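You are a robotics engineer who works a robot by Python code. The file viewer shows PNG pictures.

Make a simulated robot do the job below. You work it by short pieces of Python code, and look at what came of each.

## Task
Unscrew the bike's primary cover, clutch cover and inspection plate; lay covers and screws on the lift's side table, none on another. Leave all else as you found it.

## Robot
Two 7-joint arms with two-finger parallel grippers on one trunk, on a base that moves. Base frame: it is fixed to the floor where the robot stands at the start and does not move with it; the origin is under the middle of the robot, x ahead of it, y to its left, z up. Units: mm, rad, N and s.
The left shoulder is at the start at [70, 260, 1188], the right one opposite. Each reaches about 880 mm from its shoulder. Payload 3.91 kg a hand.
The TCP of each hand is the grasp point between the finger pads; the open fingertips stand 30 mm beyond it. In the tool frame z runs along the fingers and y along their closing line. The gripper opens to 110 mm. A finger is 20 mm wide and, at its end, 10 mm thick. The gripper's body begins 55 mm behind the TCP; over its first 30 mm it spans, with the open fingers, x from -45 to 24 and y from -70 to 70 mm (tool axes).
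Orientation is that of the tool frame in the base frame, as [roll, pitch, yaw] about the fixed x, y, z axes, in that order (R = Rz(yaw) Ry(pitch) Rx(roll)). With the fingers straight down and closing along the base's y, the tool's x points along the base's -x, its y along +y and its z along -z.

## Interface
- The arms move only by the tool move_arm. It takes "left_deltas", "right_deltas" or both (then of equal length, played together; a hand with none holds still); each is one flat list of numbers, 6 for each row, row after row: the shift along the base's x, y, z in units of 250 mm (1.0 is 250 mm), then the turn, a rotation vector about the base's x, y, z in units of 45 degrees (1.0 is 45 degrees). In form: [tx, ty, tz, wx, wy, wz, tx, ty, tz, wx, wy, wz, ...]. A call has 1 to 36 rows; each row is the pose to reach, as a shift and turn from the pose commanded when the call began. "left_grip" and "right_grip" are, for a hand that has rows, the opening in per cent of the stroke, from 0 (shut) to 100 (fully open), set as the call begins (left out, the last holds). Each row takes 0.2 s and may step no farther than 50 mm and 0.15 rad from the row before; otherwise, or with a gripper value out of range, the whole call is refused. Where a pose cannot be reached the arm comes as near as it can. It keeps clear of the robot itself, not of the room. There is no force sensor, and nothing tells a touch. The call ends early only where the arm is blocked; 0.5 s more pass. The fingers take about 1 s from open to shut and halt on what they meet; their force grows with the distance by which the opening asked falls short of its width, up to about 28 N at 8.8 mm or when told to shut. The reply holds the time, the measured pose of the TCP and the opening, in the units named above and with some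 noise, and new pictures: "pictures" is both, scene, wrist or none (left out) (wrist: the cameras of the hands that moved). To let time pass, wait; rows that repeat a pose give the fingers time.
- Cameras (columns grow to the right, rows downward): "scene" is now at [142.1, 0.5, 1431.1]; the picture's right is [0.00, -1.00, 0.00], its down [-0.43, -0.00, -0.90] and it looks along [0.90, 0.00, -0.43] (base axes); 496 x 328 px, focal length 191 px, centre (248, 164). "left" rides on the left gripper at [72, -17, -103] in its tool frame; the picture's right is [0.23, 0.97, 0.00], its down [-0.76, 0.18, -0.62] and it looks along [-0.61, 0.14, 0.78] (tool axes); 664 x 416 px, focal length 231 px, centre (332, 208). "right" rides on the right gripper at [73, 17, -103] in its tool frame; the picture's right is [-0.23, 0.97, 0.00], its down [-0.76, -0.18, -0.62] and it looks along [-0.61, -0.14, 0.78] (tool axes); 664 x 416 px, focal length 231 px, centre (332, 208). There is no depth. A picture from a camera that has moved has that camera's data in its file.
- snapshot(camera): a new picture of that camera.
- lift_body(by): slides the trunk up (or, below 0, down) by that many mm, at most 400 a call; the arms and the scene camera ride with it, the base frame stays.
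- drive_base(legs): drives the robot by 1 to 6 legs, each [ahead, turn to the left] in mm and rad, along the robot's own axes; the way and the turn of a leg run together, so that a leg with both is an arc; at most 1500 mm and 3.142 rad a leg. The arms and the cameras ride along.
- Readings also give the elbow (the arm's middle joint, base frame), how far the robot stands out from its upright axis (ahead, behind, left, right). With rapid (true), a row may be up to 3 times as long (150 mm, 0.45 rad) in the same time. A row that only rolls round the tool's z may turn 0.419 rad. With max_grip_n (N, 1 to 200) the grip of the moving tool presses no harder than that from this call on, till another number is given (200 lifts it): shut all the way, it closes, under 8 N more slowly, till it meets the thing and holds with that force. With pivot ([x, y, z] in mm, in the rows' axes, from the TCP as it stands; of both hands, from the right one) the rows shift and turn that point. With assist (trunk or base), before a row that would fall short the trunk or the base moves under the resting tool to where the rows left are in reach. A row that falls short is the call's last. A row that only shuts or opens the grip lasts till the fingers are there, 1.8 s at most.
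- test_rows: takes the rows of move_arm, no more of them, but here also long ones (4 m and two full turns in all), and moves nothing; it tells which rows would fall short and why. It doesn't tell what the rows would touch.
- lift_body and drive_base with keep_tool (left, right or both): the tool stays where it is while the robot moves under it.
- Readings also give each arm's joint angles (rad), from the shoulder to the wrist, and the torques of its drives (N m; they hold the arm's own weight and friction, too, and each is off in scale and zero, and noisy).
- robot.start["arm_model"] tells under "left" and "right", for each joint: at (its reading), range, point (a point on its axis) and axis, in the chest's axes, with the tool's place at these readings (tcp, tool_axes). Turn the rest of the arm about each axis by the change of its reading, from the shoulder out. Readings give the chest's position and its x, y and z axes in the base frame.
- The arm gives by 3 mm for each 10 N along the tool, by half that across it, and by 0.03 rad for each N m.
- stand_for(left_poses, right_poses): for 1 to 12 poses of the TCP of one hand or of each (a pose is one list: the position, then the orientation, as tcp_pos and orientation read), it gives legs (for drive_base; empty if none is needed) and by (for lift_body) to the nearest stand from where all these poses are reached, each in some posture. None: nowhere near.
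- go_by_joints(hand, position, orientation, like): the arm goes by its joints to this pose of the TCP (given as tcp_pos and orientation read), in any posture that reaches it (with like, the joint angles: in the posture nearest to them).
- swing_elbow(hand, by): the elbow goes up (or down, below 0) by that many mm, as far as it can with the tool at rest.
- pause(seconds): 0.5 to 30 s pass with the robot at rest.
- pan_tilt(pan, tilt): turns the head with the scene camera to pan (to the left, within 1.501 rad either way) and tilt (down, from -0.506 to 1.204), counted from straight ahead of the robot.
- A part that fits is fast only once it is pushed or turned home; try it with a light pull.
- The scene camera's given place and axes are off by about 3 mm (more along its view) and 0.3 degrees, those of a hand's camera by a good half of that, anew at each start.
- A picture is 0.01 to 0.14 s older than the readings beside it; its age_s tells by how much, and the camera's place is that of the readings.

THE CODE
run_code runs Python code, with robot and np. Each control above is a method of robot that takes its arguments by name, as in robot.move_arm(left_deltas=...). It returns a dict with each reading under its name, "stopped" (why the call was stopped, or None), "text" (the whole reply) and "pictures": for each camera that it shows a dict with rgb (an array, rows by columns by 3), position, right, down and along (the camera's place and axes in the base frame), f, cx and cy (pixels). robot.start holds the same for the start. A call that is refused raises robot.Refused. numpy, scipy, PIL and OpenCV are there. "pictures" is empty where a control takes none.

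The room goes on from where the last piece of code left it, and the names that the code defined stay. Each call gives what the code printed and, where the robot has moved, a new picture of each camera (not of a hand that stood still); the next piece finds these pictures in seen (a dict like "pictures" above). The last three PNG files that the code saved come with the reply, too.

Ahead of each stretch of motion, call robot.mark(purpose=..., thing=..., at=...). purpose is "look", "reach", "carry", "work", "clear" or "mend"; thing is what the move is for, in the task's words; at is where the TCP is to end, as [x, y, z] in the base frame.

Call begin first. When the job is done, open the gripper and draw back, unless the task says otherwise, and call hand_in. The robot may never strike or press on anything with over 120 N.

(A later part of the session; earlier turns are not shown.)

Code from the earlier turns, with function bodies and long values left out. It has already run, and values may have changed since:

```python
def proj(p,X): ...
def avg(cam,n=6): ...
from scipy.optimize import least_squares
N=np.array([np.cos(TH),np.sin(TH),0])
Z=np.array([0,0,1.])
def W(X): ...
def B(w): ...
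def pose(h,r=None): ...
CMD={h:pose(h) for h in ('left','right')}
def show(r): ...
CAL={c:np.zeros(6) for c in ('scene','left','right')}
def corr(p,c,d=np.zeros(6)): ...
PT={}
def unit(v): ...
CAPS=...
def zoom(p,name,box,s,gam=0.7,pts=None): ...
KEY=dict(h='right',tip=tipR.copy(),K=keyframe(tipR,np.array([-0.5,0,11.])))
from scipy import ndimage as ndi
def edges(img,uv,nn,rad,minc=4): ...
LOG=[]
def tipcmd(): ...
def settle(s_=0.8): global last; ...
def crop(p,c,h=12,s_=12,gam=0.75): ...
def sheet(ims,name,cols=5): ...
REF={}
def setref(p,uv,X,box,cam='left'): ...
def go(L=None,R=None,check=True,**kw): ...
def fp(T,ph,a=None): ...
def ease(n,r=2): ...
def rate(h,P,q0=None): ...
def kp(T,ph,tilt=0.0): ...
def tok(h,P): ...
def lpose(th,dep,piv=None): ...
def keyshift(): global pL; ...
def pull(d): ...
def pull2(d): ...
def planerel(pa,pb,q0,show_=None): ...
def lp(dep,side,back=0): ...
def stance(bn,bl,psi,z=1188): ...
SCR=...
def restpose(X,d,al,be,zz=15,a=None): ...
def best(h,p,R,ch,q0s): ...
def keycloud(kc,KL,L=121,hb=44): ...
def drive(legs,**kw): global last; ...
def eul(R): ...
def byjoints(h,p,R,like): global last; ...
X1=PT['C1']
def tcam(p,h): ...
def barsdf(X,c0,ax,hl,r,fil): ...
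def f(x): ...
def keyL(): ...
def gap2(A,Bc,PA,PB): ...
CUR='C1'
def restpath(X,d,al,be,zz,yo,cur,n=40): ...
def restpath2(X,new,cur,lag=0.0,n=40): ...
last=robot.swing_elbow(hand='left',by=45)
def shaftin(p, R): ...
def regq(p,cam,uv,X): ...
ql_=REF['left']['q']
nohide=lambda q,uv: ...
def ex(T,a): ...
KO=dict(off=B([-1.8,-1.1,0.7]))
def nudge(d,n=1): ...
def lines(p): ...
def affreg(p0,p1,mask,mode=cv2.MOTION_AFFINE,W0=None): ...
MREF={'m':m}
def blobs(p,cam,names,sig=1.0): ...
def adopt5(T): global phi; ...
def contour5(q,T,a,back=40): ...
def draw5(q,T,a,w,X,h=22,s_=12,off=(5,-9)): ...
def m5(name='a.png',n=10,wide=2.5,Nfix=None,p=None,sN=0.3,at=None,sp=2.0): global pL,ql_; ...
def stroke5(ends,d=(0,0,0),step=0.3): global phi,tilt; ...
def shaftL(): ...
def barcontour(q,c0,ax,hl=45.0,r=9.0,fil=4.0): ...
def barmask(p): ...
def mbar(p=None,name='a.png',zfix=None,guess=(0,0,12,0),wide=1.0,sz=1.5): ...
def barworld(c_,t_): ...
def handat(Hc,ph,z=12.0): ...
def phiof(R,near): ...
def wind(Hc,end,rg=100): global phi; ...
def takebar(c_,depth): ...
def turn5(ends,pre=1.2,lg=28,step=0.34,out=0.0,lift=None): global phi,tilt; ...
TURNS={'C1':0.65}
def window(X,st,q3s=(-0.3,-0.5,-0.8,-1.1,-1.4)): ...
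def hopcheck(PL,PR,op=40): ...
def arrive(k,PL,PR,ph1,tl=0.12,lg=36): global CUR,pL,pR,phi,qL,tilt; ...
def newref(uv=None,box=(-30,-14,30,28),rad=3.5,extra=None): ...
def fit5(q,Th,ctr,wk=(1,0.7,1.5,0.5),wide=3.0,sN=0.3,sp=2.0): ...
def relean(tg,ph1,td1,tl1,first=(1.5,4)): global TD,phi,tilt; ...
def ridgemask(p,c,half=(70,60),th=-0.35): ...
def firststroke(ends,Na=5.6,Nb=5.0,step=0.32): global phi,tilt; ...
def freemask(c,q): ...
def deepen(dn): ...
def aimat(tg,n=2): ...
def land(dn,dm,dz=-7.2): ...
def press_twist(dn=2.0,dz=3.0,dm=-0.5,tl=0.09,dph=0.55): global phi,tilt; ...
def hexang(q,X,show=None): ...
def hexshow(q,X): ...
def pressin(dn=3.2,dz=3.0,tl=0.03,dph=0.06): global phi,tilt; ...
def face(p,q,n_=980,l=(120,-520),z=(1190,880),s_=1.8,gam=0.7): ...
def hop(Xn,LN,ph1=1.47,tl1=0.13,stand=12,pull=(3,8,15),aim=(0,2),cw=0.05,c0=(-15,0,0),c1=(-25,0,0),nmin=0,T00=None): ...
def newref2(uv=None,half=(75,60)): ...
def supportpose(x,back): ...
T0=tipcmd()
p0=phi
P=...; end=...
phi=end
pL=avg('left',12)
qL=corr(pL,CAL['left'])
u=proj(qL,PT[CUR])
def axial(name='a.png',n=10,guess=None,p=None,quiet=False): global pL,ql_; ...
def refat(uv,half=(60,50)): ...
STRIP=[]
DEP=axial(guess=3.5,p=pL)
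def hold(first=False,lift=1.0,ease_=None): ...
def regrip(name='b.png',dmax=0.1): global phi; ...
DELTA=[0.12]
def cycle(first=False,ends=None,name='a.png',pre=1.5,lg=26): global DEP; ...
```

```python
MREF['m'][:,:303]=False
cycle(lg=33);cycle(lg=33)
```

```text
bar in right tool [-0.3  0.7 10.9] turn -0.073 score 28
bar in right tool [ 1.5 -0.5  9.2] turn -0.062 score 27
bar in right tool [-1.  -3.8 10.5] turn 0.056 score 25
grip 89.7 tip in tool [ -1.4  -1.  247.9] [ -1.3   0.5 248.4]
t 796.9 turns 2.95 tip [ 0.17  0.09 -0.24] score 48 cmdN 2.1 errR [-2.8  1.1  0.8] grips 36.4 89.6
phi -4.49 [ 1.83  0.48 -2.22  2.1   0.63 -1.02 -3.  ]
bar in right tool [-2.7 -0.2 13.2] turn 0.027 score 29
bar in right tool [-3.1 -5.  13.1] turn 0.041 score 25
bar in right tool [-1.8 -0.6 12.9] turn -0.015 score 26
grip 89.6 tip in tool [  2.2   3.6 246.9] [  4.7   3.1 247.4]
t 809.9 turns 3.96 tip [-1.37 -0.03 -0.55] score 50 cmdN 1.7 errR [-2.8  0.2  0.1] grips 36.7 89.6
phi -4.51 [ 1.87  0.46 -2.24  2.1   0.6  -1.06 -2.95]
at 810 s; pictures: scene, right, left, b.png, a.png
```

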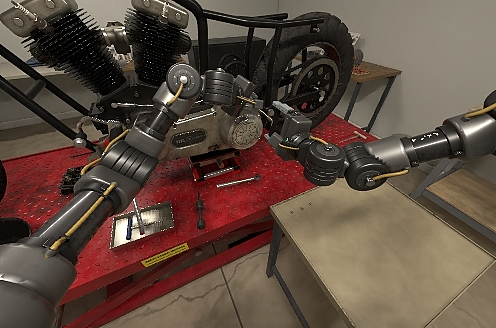

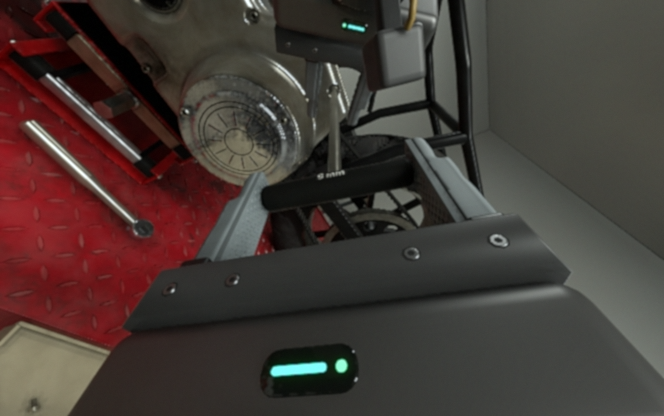

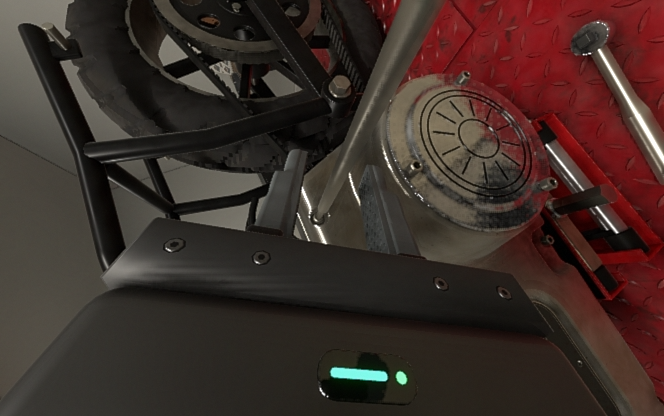

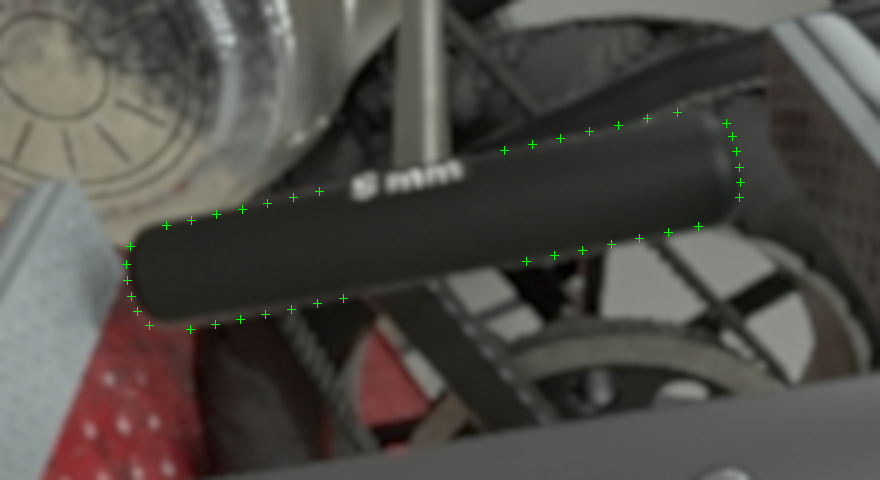

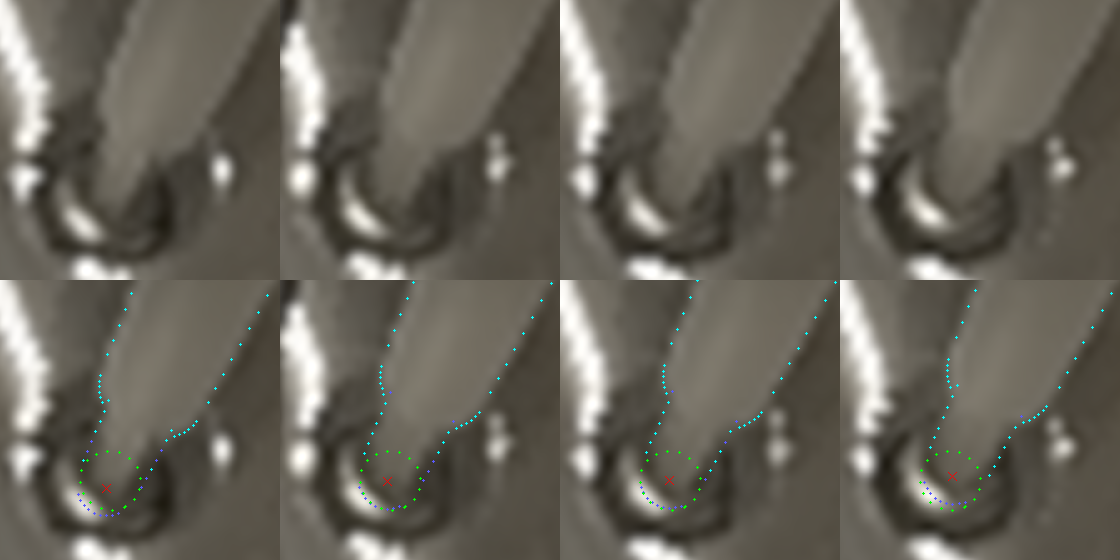

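```python
cycle(lg=33);cycle(lg=33)
```

```text
bar in right tool [-1.8 -1.  13. ] turn -0.016 score 28
bar in right tool [-2.9 -4.1 13.5] turn 0.014 score 23
bar in right tool [-1.5 -1.1 12.5] turn 0.059 score 27
grip 90.0 tip in tool [  1.2   2.8 245.7] [  1.4   1.7 245.2]
t 823.8 turns 4.96 tip [-2.55 -0.09 -1.33] score 48 cmdN 0.1 errR [-2.4  0.5  1.7] grips 36.5 89.6
phi -4.48 [ 1.88  0.46 -2.26  2.1   0.6  -1.05 -2.92]
bar in right tool [-1.2 -1.  12.5] turn 0.039 score 28
bar in right tool [-1.1 -2.8 10.5] turn 0.053 score 24
bar in right tool [-1.5  0.   8.5] turn -0.028 score 24
grip 89.4 tip in tool [ -0.3   1.5 246.4] [  1.1   1.5 246.7]
t 837.8 turns 5.97 tip [-4.17 -0.    0.72] score 50 cmdN -1.1 errR [-2.3  0.3  1.9] grips 36.5 89.4
phi -4.49 [ 1.89  0.46 -2.27  2.1   0.61 -1.03 -2.92]
at 838 s; pictures: scene, b.png, a.png
```

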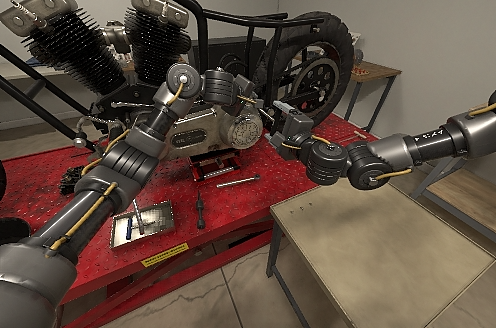

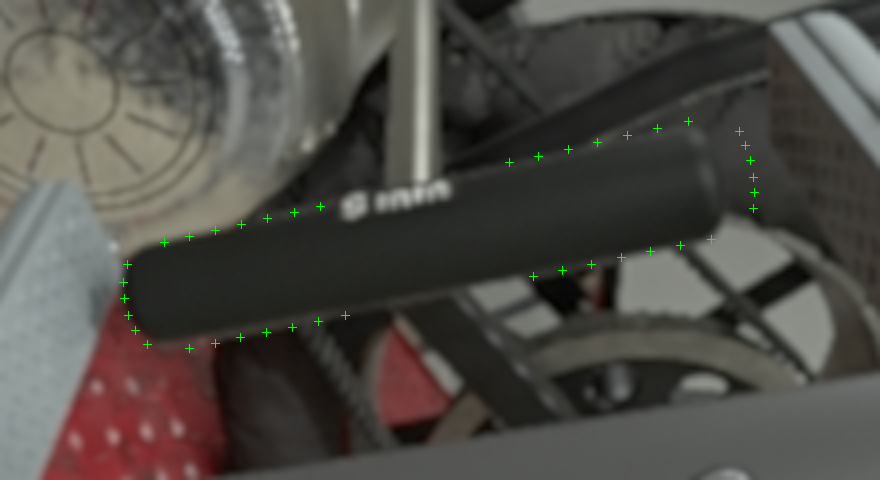

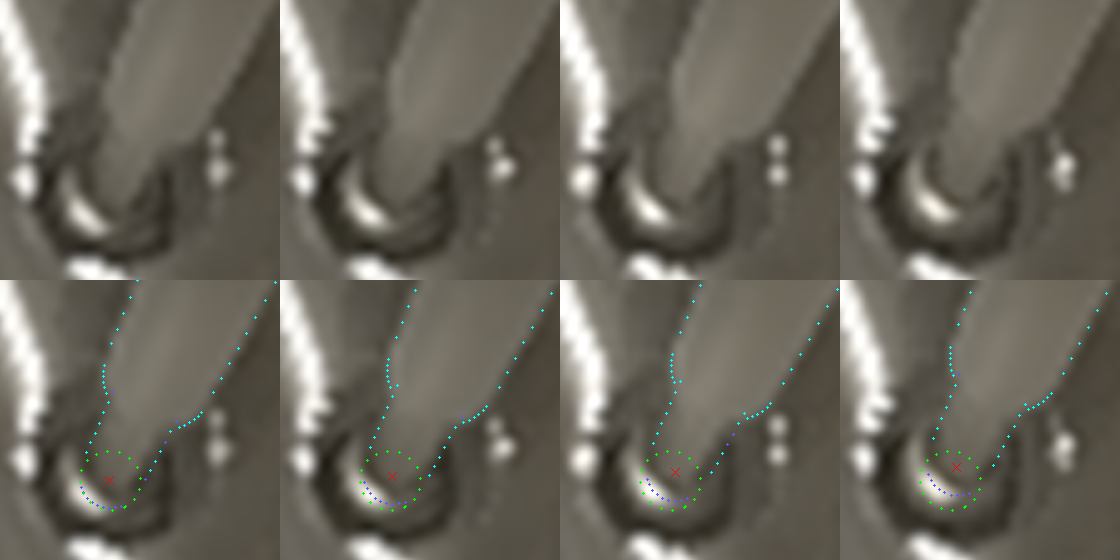

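```python
_bc=barcontour
def barcontour2(q,c0,ax,sd):
    uv,nn=_bc(q,c0,ax);cam=q['position'];P=[]
    for t in np.linspace(17,45,5):
        X=c0+t*sd;w=(cam-X)-sd*((cam-X)@sd);d=np.linalg.norm(w);e1=w/d;e2=np.cross(sd,e1);cs=4.27/d
        for s_ in (-1,1): P.append(X+4.27*(cs*e1+s_*np.sqrt(1-cs*cs)*e2))
    P=np.array(P);u2=proj(q,P);tn=proj(q,P+0.1*sd)-u2;n2=np.stack([tn[:,1],-tn[:,0]],1)
    return np.vstack([uv,u2]),np.vstack([nn,n2/np.linalg.norm(n2,axis=1)[:,None]])
def mbar(p=None,name='a.png',guess=(0,0,12,0),wide=1.0,sz=0.6,kin=True):
    p=p or avg('right',6);q=tcam(p,'right');img=np.asarray(p['rgb'],np.float32);g=np.array(guess,float)
    pr,Rr=pose('right');tipt=Rr.T@(PT[CUR]+DEP*N-pr)
    if kin: g[2]=tipt[2]-235.6
    def par(x): return x[:3],np.array([-np.sin(x[3]/45),np.cos(x[3]/45),0]),unit((tipt if kin else KEY['tip'])-x[:3])
    def sc(x):
        uv,nn=barcontour2(q,*par(x));e,w=edges(img,uv,nn,1.5,minc=2.5);return (w*np.exp(-0.5*(np.linalg.norm(e-uv,axis=1)/0.8)**2)).sum()
    c=sorted([(sc(g+[dx,dy,0,da]),dx,dy,da) for dx in np.arange(-12,12.1,2)*wide for dy in np.arange(-10,10.1,2)*wide for da in np.arange(-8,8.1,2)*wide],reverse=True);out=[]
    for _,dx,dy,da in c[:3]:
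        x=g+[dx,dy,0,da]
        for rad in (2.0,1.5,1.2):
            uv,nn=barcontour2(q,*par(x));e,w=edges(img,uv,nn,rad,minc=2.5)
            x=least_squares(lambda x:np.r_[((barcontour2(q,*par(x))[0]-e)*nn).sum(1)*w/0.4,(x[2]-g[2])/sz*2],x,loss='cauchy',f_scale=1.5).x
        out.append((sc(x),x))
    s_,x=max(out,key=lambda t:t[0])
    if name: zoom(p,name,(230,110,450,250),3,pts=barcontour2(q,*par(x))[0])
    print(' bar',x[:3].round(1),'turn %.3f'%(x[3]/45),'score %.0f'%s_,end=';');return x[:3],x[3]/45
def regrip(name='b.png',dmax=0.1):
    global phi
    go(R=[CMD['right']],rg=100,quiet=True)
    c_,t_=mbar(None,None,guess=(KEY['ctr'][0],-2,12,DELTA[0]*45),wide=0.7)
    Hc,Rb=barworld(c_+[0,1.0,0],t_);pb=phiof(Rb,phi);Hc=Hc+N*((PT[CUR]@N+DEP-235.6)-Hc@N)
    for end in (pb+2*np.pi,pb+2*np.pi-0.05,pb+2*np.pi-dmax,pb+np.pi):
        p0,R0=CMD['right'];n=int(np.ceil((end-phi)/0.39))+1;pe=handat(Hc,end)[0]
        P=[(p0+(pe-p0)*min(1,5*t+0.4),fp(X1,phi+(end-phi)*t)[1]) for t in ease(n,1)]
        if tok('right',P): break
    t0=last['time'];wind(Hc,end);d_=(pb-end+np.pi/2)%np.pi-np.pi/2;print(' wound %.1fs'%(last['time']-t0),np.round(last['right_joint angles'],2),end='')
    c_,t_=mbar(None,name,guess=(0,-1,12,d_*45),wide=0.7)
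    if abs(c_[0])>3.0 or abs(c_[1]+1)>3.5:
        p,R=CMD['right'];go(R=[(p+R@[c_[0],c_[1]+1,0],R)],quiet=True);c_=np.array([0,-1,c_[2]])
    if abs(t_)>0.17: raise RuntimeError('handle askew')
    DELTA[0]=t_;takebar(c_,DEP)
    if not 88<last['right_gripper_width']<91.5: raise RuntimeError('right grip')
cycle(lg=33)
```

```text
bar [-2.3 -7.8 10.9] turn 0.009 score 32; wound 4.0s [ 1.03  0.52 -1.1   2.12  0.08 -0.97  2.81] bar [-1.4  0.2 10.7] turn 0.023 score 33;grip 89.3 tip in tool [  0.9   6.5 247.6] [  1.1   4.4 249.7]
t 850.8 turns 6.97 tip [-6.15 -0.19  1.91] score 46 cmdN -2.7 errR [-4.  -1.3  0.5] grips 36.5 89.3
phi -4.50 [ 1.91  0.47 -2.28  2.12  0.58 -1.04 -2.91]
at 851 s; pictures: scene, right, b.png, a.png
```

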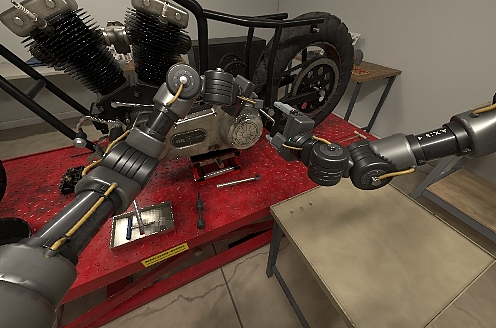

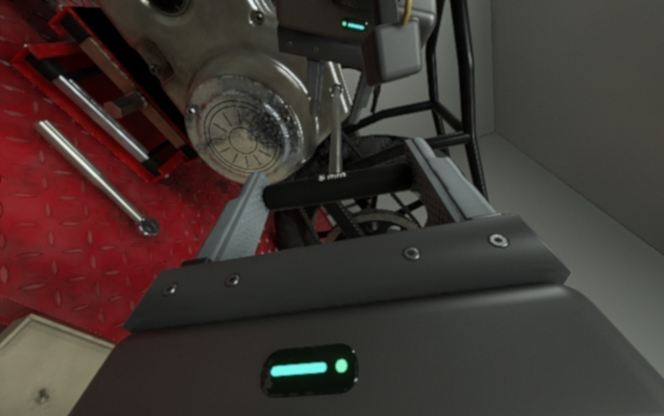

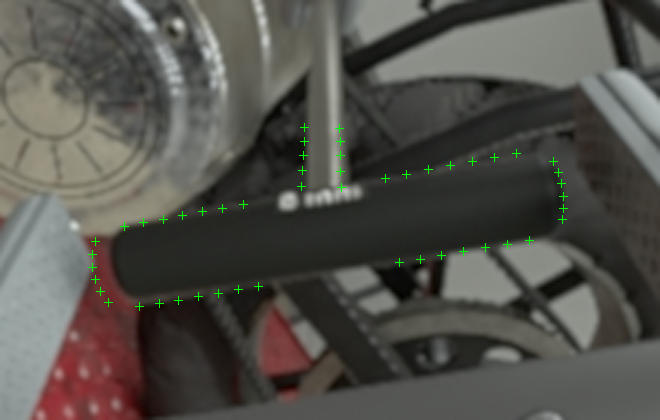

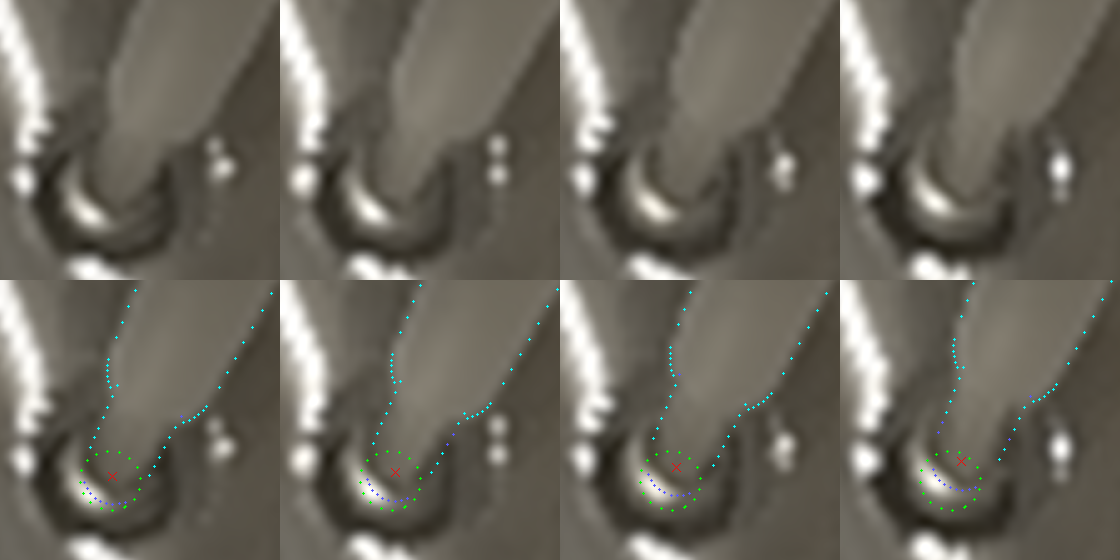

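```python
KLEN=233.6
def mbar(p=None,name='a.png',guess=(0,0,12,0),wide=1.0,sz=0.8,kin=True):
    p=p or avg('right',6);q=tcam(p,'right');img=np.asarray(p['rgb'],np.float32);g=np.array(guess,float)
    pr,Rr=pose('right');tipt=Rr.T@(PT[CUR]+DEP*N-pr)
    if kin: g[2]=tipt[2]-KLEN
    def par(x): return x[:3],np.array([-np.sin(x[3]/45),np.cos(x[3]/45),0]),unit((tipt if kin else KEY['tip'])-x[:3])
    def sc(x):
        uv,nn=barcontour2(q,*par(x));e,w=edges(img,uv,nn,1.5,minc=2.5);return (w*np.exp(-0.5*(np.linalg.norm(e-uv,axis=1)/0.8)**2)).sum()
    c=sorted([(sc(g+[dx,dy,0,da]),dx,dy,da) for dx in np.arange(-12,12.1,2)*wide for dy in np.arange(-10,10.1,2)*wide for da in np.arange(-8,8.1,2)*wide],reverse=True);out=[]
    for _,dx,dy,da in c[:3]:
        x=g+[dx,dy,0,da]
        for rad in (2.0,1.5,1.2):
            uv,nn=barcontour2(q,*par(x));e,w=edges(img,uv,nn,rad,minc=2.5)
            x=least_squares(lambda x:np.r_[((barcontour2(q,*par(x))[0]-e)*nn).sum(1)*w/0.4,(x[2]-g[2])/sz*2],x,loss='cauchy',f_scale=1.5).x
        out.append((sc(x),x))
    s_,x=max(out,key=lambda t:t[0])
    if name: zoom(p,name,(230,110,450,250),3,pts=barcontour2(q,*par(x))[0])
    print(' bar',x[:3].round(1),'turn %.3f'%(x[3]/45),'score %.0f'%s_,end=';');return x[:3],x[3]/45
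SAG=[np.zeros(3)]
def regrip(name='b.png',dmax=0.1):
    global phi
    go(R=[CMD['right']],rg=100,quiet=True)
    c_,t_=mbar(None,None,guess=(KEY['ctr'][0],-2,12,DELTA[0]*45),wide=0.7)
    Hc,Rb=barworld(c_+[0,1.0,0],t_);pb=phiof(Rb,phi);Hc=Hc+N*((PT[CUR]@N+DEP-KLEN)-Hc@N);d=Hc-PT[CUR];SAG[0]=d-N*(d@N)
    for end in (pb+2*np.pi,pb+2*np.pi-0.05,pb+2*np.pi-dmax,pb+np.pi):
        p0,R0=CMD['right'];n=int(np.ceil((end-phi)/0.39))+1;pe=handat(Hc,end)[0]
        P=[(p0+(pe-p0)*min(1,5*t+0.4),fp(X1,phi+(end-phi)*t)[1]) for t in ease(n,1)]
        if tok('right',P): break
    wind(Hc,end);d_=(pb-end+np.pi/2)%np.pi-np.pi/2;print(' sag',W(SAG[0])[1:].round(1),end='')
    c_,t_=mbar(None,name,guess=(0,-1,12,d_*45),wide=0.7)
    if abs(c_[0])>3.3 or abs(c_[1]+1)>3.8:
        p,R=CMD['right'];go(R=[(p+R@[c_[0],c_[1]+1,0],R)],quiet=True);c_=np.array([0,-1,c_[2]])
    if abs(t_)>0.17: raise RuntimeError('handle askew')
    DELTA[0]=t_;takebar(c_,DEP)
    if not 88<last['right_gripper_width']<91.5: raise RuntimeError('right grip')
def hold(first=False,lift=1.0,ease_=None,follow=1.3):
    pl,Rl=CMD['left'];pr,Rr=CMD['right']
    if first:
        x=shaftL();pl=pl+x[1]*Rl[:,1]+lift*Z
    else: pl=pl-0.2*np.clip(SAG[0]@Rl[:,1],-8,8)*Rl[:,1]-follow*N
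    en=-(pose('right')[0]-pr)@N;d=np.clip(en-1.0,0,2.5) if ease_ is None else ease_
    go(L=[(pl,Rl)],R=[(pr-d*N,Rr)],lg=0,quiet=True)
    if not 7.3<last['left_gripper_width']<9.5:
        settle(0.5)
        if not 7.3<last['left_gripper_width']<9.5: raise RuntimeError('left grip %.1f'%last['left_gripper_width'])
def cycle(first=False,ends=None,name='a.png',pre=1.5,lg=33,follow=0.0):
    global DEP
    hold(first,follow=follow);regrip();e0=phi+DELTA[0]-2*np.pi-0.02
    turn5(ends or [e0,e0+0.05,e0+0.1,e0+0.15,phi-np.pi],pre=pre,lg=lg,out=0.6);settle(0.5);DEP=axial(name,guess=DEP-1.3);print('phi %.2f'%phi,np.round(last['right_joint angles'],2))
SAG[0]=B([0,2,-6.5]);cycle();cycle()
```

```text
bar [-3.2 -1.4 13.6] turn 0.023 score 31; sag [-1.8 -0.5] bar [-2.3 -2.1 12.9] turn 0.086 score 33;grip 90.3 tip in tool [  1.9   0.2 245.6] [  1.4   0.1 246.1]
t 864.0 turns 7.96 tip [-7.31 -0.08 -0.95] score 50 cmdN -5.3 errR [-2.3 -1.7  0.1] grips 36.6 90.1
phi -4.46 [ 1.88  0.45 -2.3   2.12  0.7  -1.06 -2.96]
 bar [-3.5 -0.8 13.9] turn 0.066 score 33; sag [-1.3  0.2] bar [-1.6 -0.9 12.1] turn -0.011 score 31;grip 89.8 tip in tool [  1.2  -0.6 245.6] [  1.6  -0.  245.1]
t 876.5 turns 8.96 tip [-6.38  0.21 -1.62] score 48 cmdN -6.4 errR [-1.  -0.6 -0.3] grips 36.5 89.8
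phi -4.42 [ 1.88  0.45 -2.3   2.11  0.7  -1.05 -2.92]
at 876 s; pictures: scene, right, b.png, a.png
```

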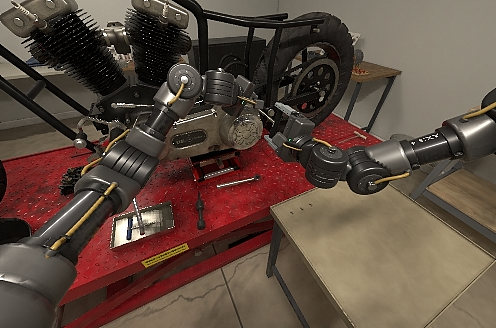

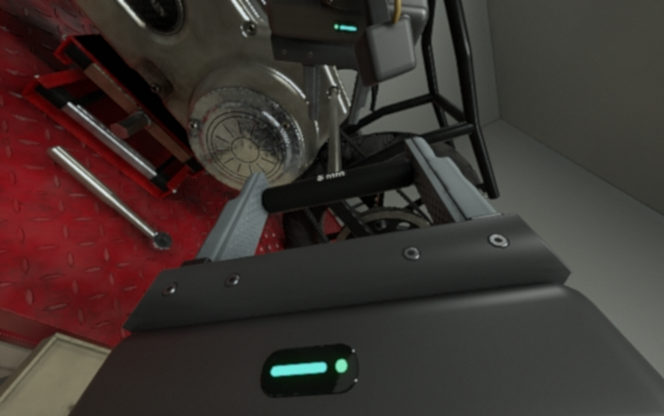

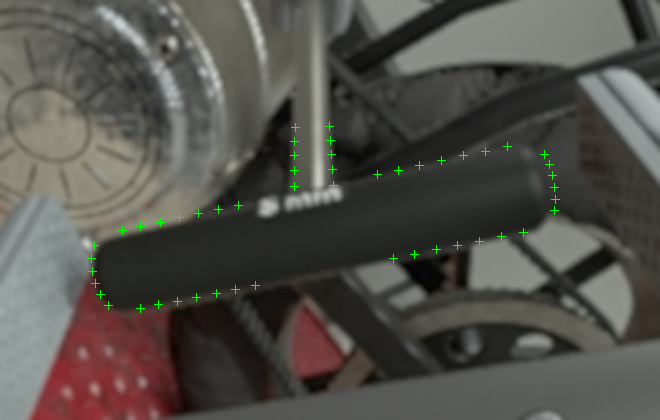

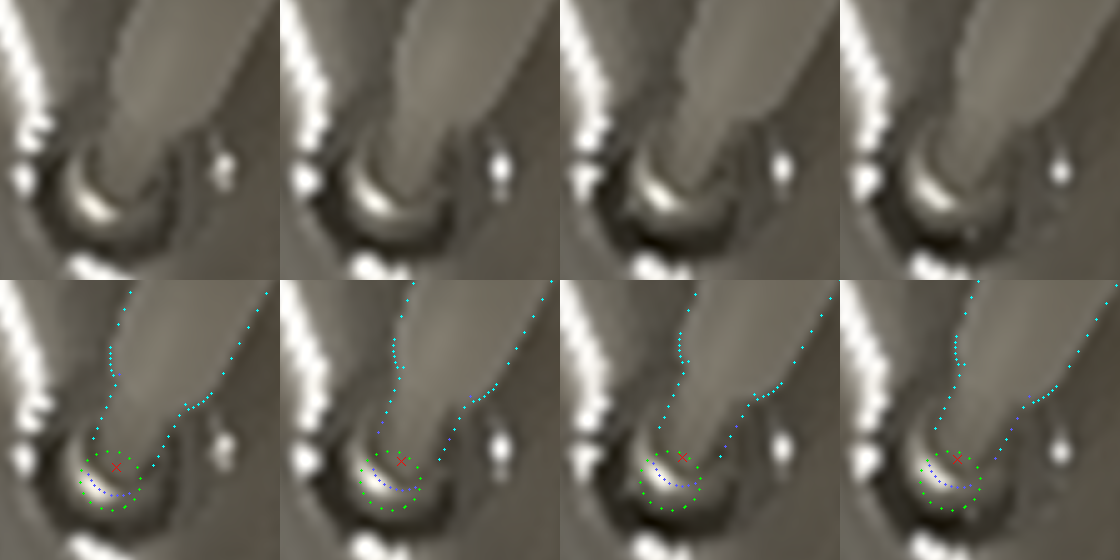

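```python
def headpos(p=None,guess=None,name='a.png'):
    """depth of the head's face from the bright arc on its near edge, relative to the reference picture"""
    global ql_,pL
    pL=p or avg('left',10);ql_,_=blobs(pL,'left',[]);u=proj(ql_,PT[CUR]+guess*N);STRIP.append(np.vstack([crop(pL,proj(ql_,PT[CUR])+[3,-6],14,10)]*2))
    if name: sheet([s_[:280] for s_ in STRIP[-4:]],name,4)
DEP=-6.8;p0,R0=CMD['right'];TD=unit(R0[:,0]-N*(R0[:,0]@N));T0=tipcmd();print(W(T0-PT[CUR]),last['right_joint torques'])
robot.mark(purpose='work',thing='primary cover screw: draw it out of its counterbore with the canted key',at=[float(x) for x in p0-14*N])
go(R=[kp(T0,phi+0.03,t) for t in (0.03,0.07,0.1,0.12)],quiet=True);phi+=0.03;tilt=0.12;settle(0.5);headpos(guess=-10);print(last['right_joint torques'],W(pose('right')[0]-CMD['right'][0]).round(1))
nudge([-3,0,0],2);headpos(guess=-13);print(last['right_joint torques'],W(pose('right')[0]-CMD['right'][0]).round(1))
```

```text
[-6.407 -0.     0.   ] [16.04, -1.28, 5.68, -1.29, 2.9, 0.13, 0.25]
[16.95, -2.17, 6.33, -1.39, 3.43, -0.11, 0.27] [-1.4  1.5  0.2]
[16.76, -1.51, 6.09, -0.97, 3.22, 0.04, 0.29] [ 0.9  0.8 -0.3]
at 880 s; pictures: scene, right, a.png
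```

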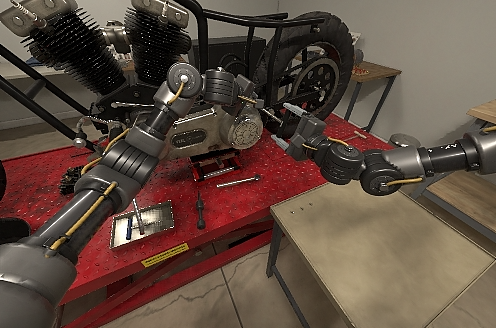

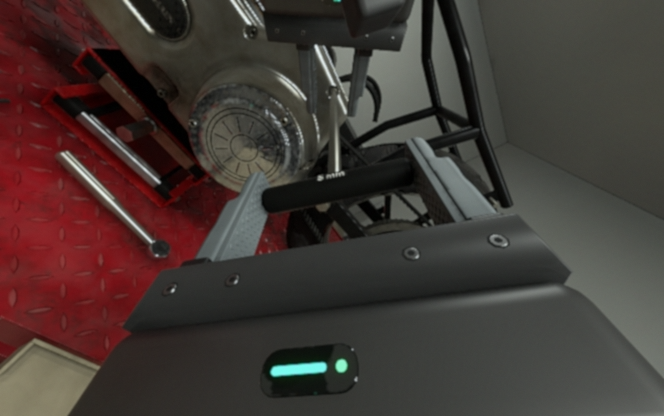

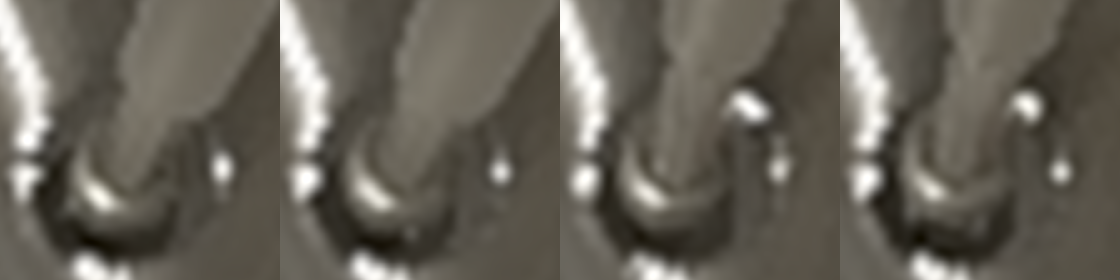

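```python
nudge([-4,0,0],2);headpos(guess=-17);print(last['right_joint torques'],W(pose('right')[0]-CMD['right'][0]).round(1))
u=proj(ql_,PT[CUR]);zoom(pL,'b.png',(int(u[0])-20,int(u[1])-30,int(u[0])+25,int(u[1])+15),16,pts=[proj(ql_,PT[CUR]+d*N) for d in (0,-10,-17)])
```

```text
[16.61, -2.54, 6.04, -0.72, 3.11, 0.2, 0.29] [-0.4 -1.4  0.1]
at 881 s; pictures: scene, right, a.png, b.png
```

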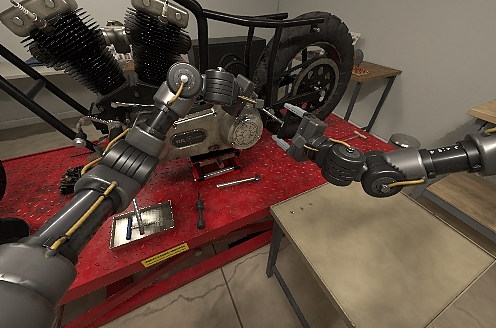

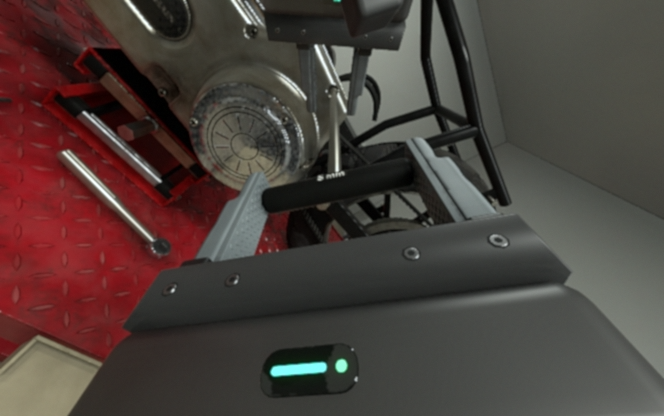

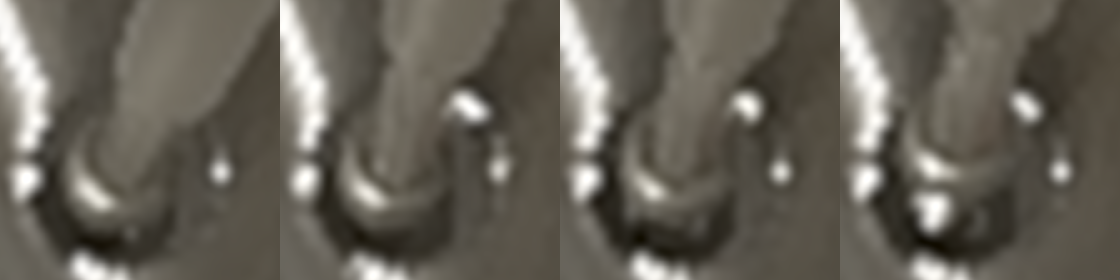

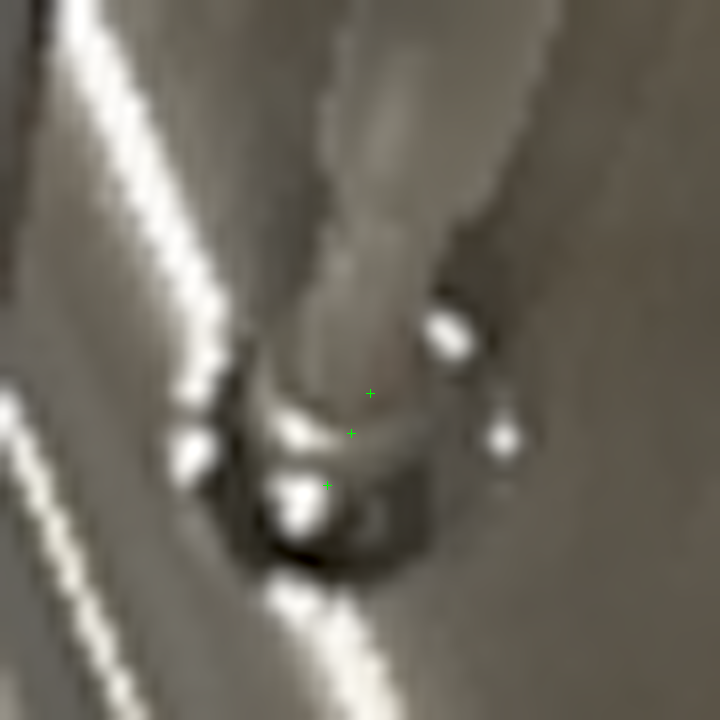

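```python
T0=tipcmd();go(R=[kp(T0+d*N,phi,t) for d,t in ((1.5,0.12),(3.2,0.11),(3.4,0.06),(3.4,0.0))],quiet=True);tilt=0;settle(0.5);headpos(guess=-14)
nudge([-3,0,0],2);headpos(guess=-14);nudge([-6,0,0],2);headpos(guess=-14);print(W(tipcmd()-PT[CUR]))
u=proj(ql_,PT[CUR]);zoom(pL,'b.png',(int(u[0])-20,int(u[1])-30,int(u[0])+25,int(u[1])+15),16,pts=[proj(ql_,PT[CUR]+d*N) for d in (0,-10,-17)])
```

```text
[-19.007  -0.      0.   ]
at 886 s; pictures: scene, right, a.png, b.png
```

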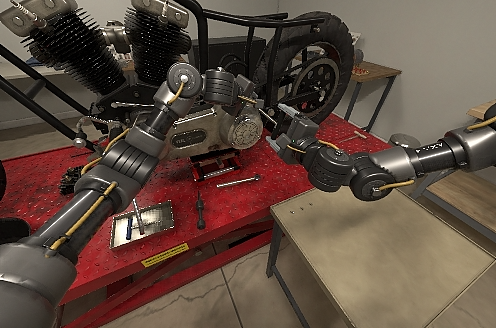

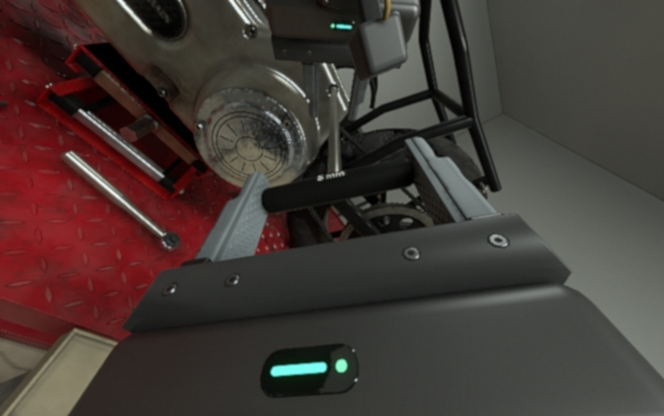

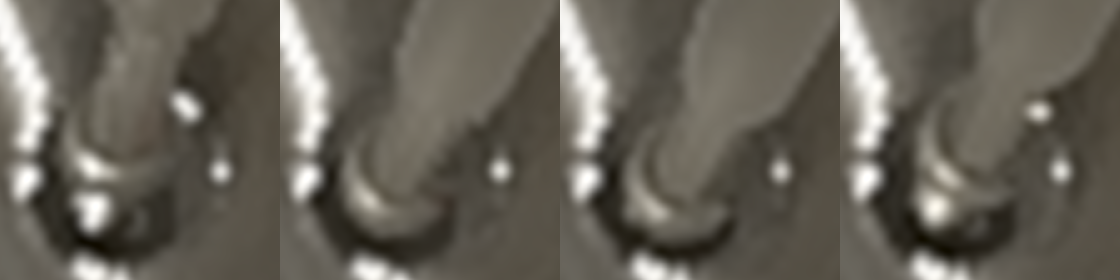

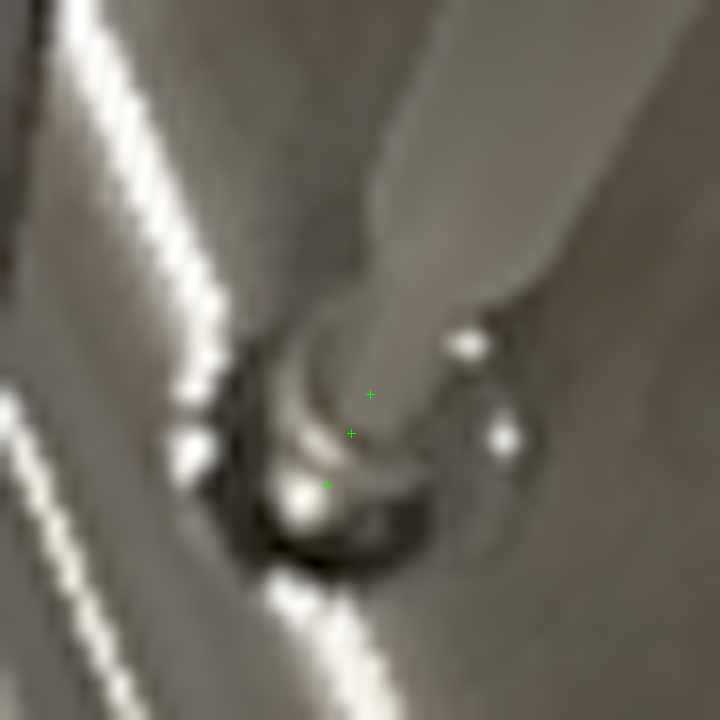

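```python
robot.mark(purpose='clear',thing='primary cover screw: slip the key out and leave the screw standing proud',at=[float(x) for x in CMD['right'][0]])
T0=tipcmd();go(R=[kp(T0+B(d),phi,0) for d in ([4,0,0.5],[9.5,0,0.5],[9.5,0,-2.5])],quiet=True);settle(0.5);headpos(guess=-14);print(last['right_joint torques'])
nudge([-4.5,0,-0.5],2);headpos(guess=-14);print(last['right_joint torques'])
u=proj(ql_,PT[CUR]);zoom(pL,'b.png',(int(u[0])-20,int(u[1])-30,int(u[0])+25,int(u[1])+15),16,pts=[proj(ql_,PT[CUR]+d*N) for d in (0,-10,-17)])
```

```text
[16.44, -1.24, 5.85, -0.73, 2.73, 0.14, 0.27]
[16.58, -1.72, 5.56, -0.54, 2.49, 0.19, 0.3]
at 888 s; pictures: scene, right, a.png, b.png
```

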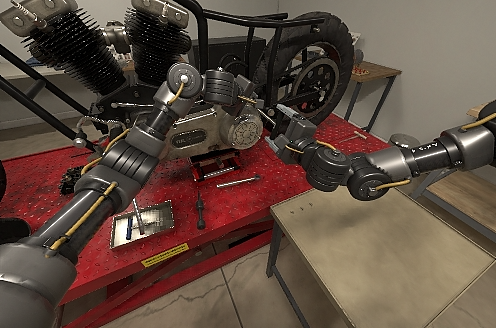

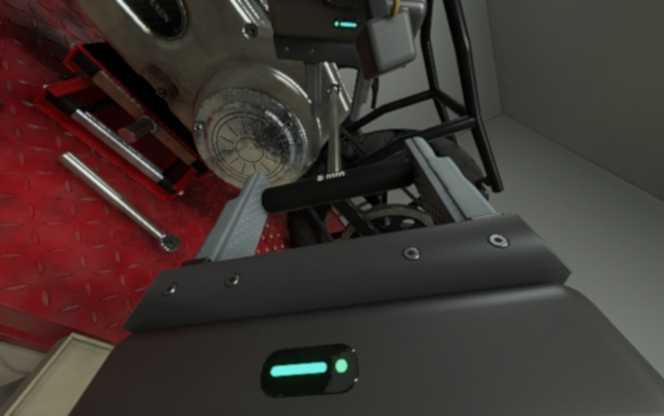

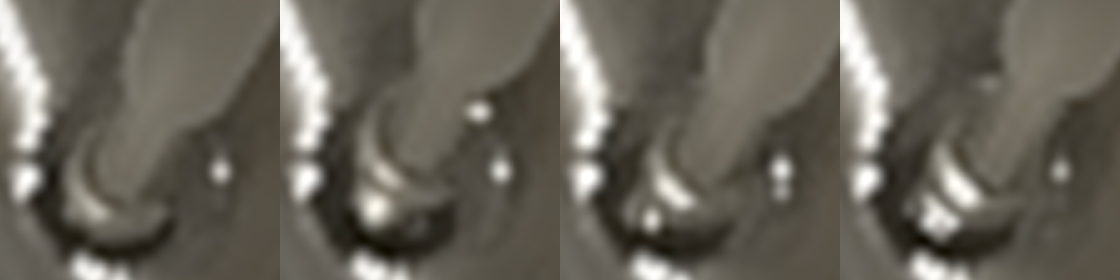

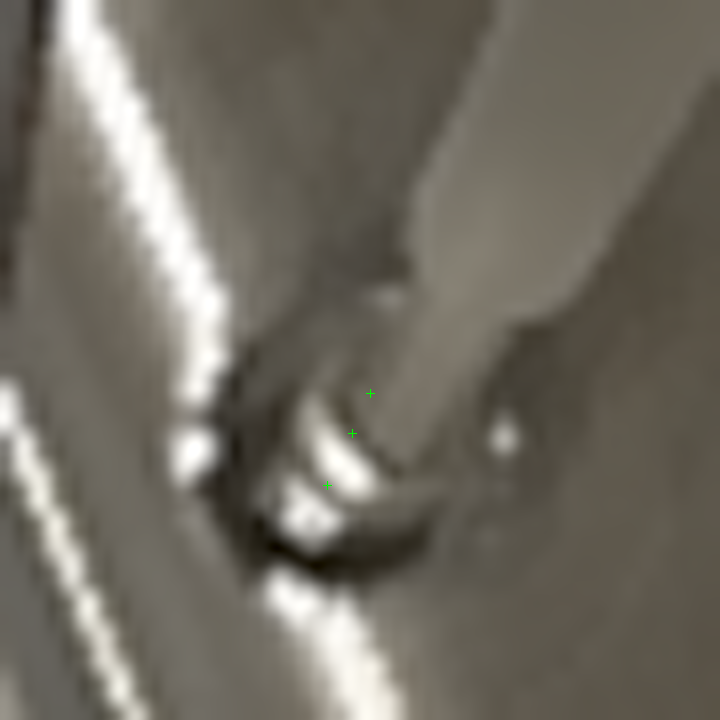

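```python
T0=tipcmd();go(R=[kp(T0+B(d),phi,0) for d in ([-2.5,0,0],[-7,0,0.5],[-16,0,2])],quiet=True);settle(0.5);headpos(guess=-14)
u=proj(ql_,PT[CUR]);zoom(pL,'b.png',(int(u[0])-20,int(u[1])-30,int(u[0])+25,int(u[1])+15),16,pts=[proj(ql_,PT[CUR]+d*N) for d in (0,-10,-17)])
pR=avg('right',12);qR=corr(pR,CAL['right']);u=proj(qR,PT[CUR]);zoom(pR,'c.png',(int(u[0])-20,int(u[1])-20,int(u[0])+20,int(u[1])+20),16,pts=[proj(qR,PT[CUR]+d*N) for d in (0,-14)])
```

```text
at 890 s; pictures: scene, right, a.png, b.png, c.png
```

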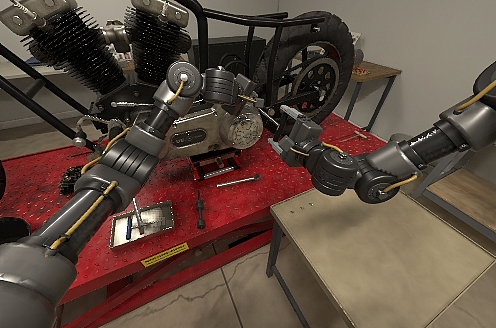

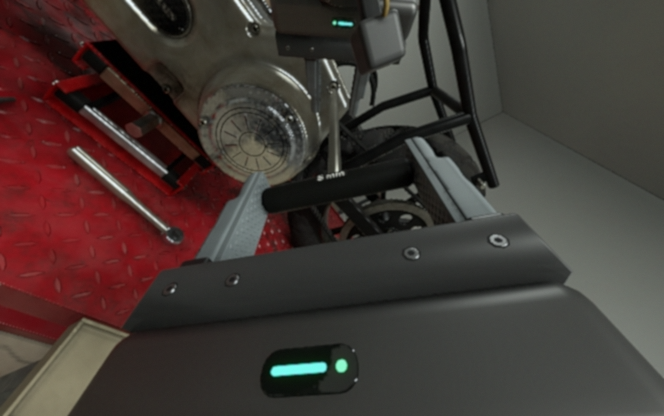

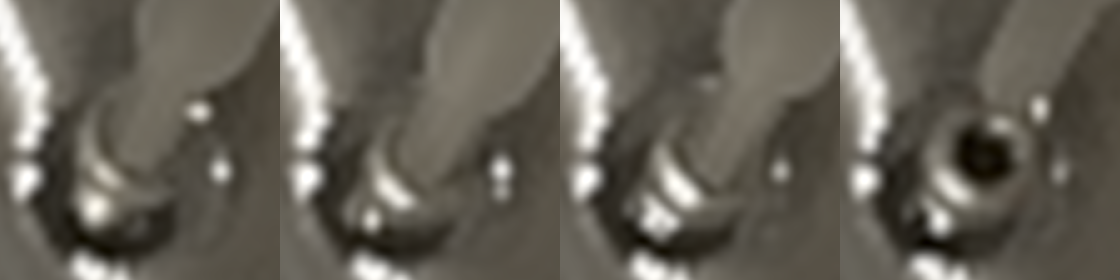

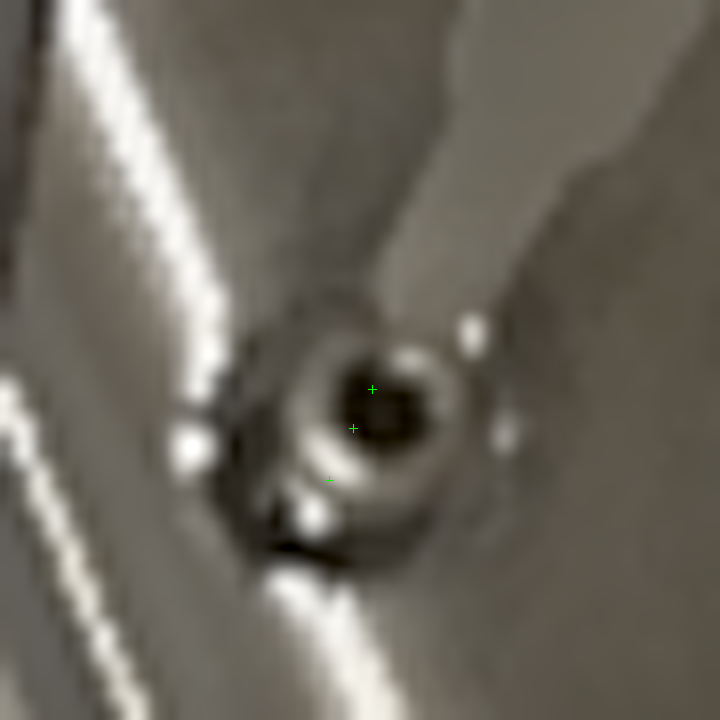

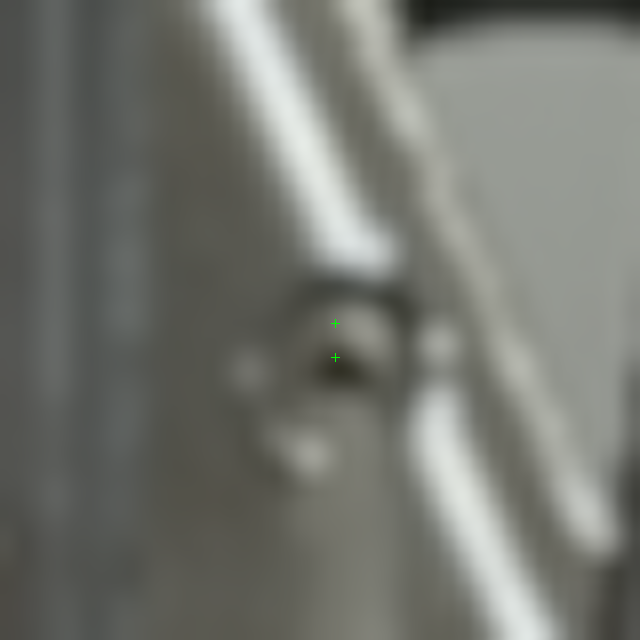

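```python
import inspect
print({k:W(v).round(1) for k,v in PT.items()});print(SCR)
```

```text
{'C1': array([ 921.3, -292.5,  976.1]), 'C2': array([ 921.6, -408.9,  975.6]), 'FL': array([969.5, 218.7, 746.7]), 'FR': array([958.5,   2.8, 746.6]), 'I2': array([ 971.2, -140.5,  993.5]), 'I3': array([ 971.4,  -81.6, 1012.4]), 'I4': array([ 971.4, -140.4, 1031.3]), 'NL': array([832.7, 225.3, 746.7]), 'NR': array([822.2,   8.8, 746.7]), 'cc': array([ 920.3, -349.8, 1008.8]), 'foot': array([818. , 108.1, 781.5]), 'klabel': array([897.8, 168.9, 744. ]), 'ktip': array([892.4,  49.9, 729.3]), 'lab1': array([762.8, 143.1, 704.7]), 'lab2': array([761.3, -17. , 708.1]), 'tablec': array([ 752.3, -379.5,  727.1]), 'trayfloor': array([987.5, 217. , 700.4]), 'C3': array([ 921. , -349.6, 1075.9]), 'I1': array([ 972.3, -199.6, 1012.3]), 'P1': array([ 985.1, -231.6,  926.5]), 'P2': array([984.6, -79.7, 937. ]), 'P3': array([ 985.1,   52.6, 1004.2]), 'P4': array([ 984.4, -101.7, 1078.2]), 'P5': array([ 981.3, -247.3, 1088. ]), 'P6': array([ 984.5, -357.5, 1141. ]), 'blacktip': array([1062. , -311.6,  770.6]), 'kbfar': array([764.8, -49.1, 889.6]), 'kbtip': array([878.2,  -7.1, 936.4]), 'kb8tip': array([881.1,  -8.4, 934.5]), 'dot': array([ 980. , -140.5, 1012.1]), 'plate': array([ 976.4, -142.5, 1012.1]), 'P7': array([ 985.5, -425.4, 1055.8])}
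{'C1': (921.3, -292.5, 976.1), 'C2': (921.6, -408.9, 975.6), 'C3': (920.3, -349.6, 1075.9), 'P1': (985.1, -231.6, 926.5), 'P2': (984.6, -79.7, 937), 'P3': (985.1, 52.6, 1004.2), 'P4': (984.4, -101.7, 1078.2), 'P5': (983, -247.3, 1088), 'P6': (980, -355, 1142), 'P7': (np.float64(985.5), np.float64(-425.36017501809437), np.float64(1055.8341582752173))}
at 890 s; pictures: none, as the robot has not moved
```

```python
import builtins
print(CAPS)
print(phi,tilt,TD,DELTA,KEY['tip'],KEY['ctr'],KO)
show(last)
```

```text
[((817, 109, 784), (846, 107, 785), 8), ((846, 107, 785), (956, 107, 886), 9), ((956, 107, 886), (1010, 108, 932), 9), ((1010, 108, 932), (1020, 111, 1007), 16), ((905, 66, 1097), (1010, 75, 1100), 25), ((1005, 179, 1076), (1080, 179, 1076), 18)]
-4.394484027378117 0 [-0.175  0.943  0.284] [np.float64(-0.010662401138177537)] [  1.396  -0.304 245.6  ] [-1.552 -0.3   12.09 ] {'off': array([0., 0., 0.])}
t=890.0 stopped=None
 left W=[ 903.2 -348.  1149.4] err=[0.3 1.2 0.7] rot=[ 0.005  0.001 -0.   ] grip=36.5 q=[ 1.32  0.13 -0.64  1.3  -1.09 -0.92  2.68]
 right W=[ 708.3 -357.7 1141.3] err=[-0.6 -1.7  0.5] rot=[ 0.002  0.002 -0.   ] grip=89.8 q=[ 2.    0.35 -2.57  2.19  1.06 -1.1  -3.  ]
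at 890 s; pictures: none, as the robot has not moved
```

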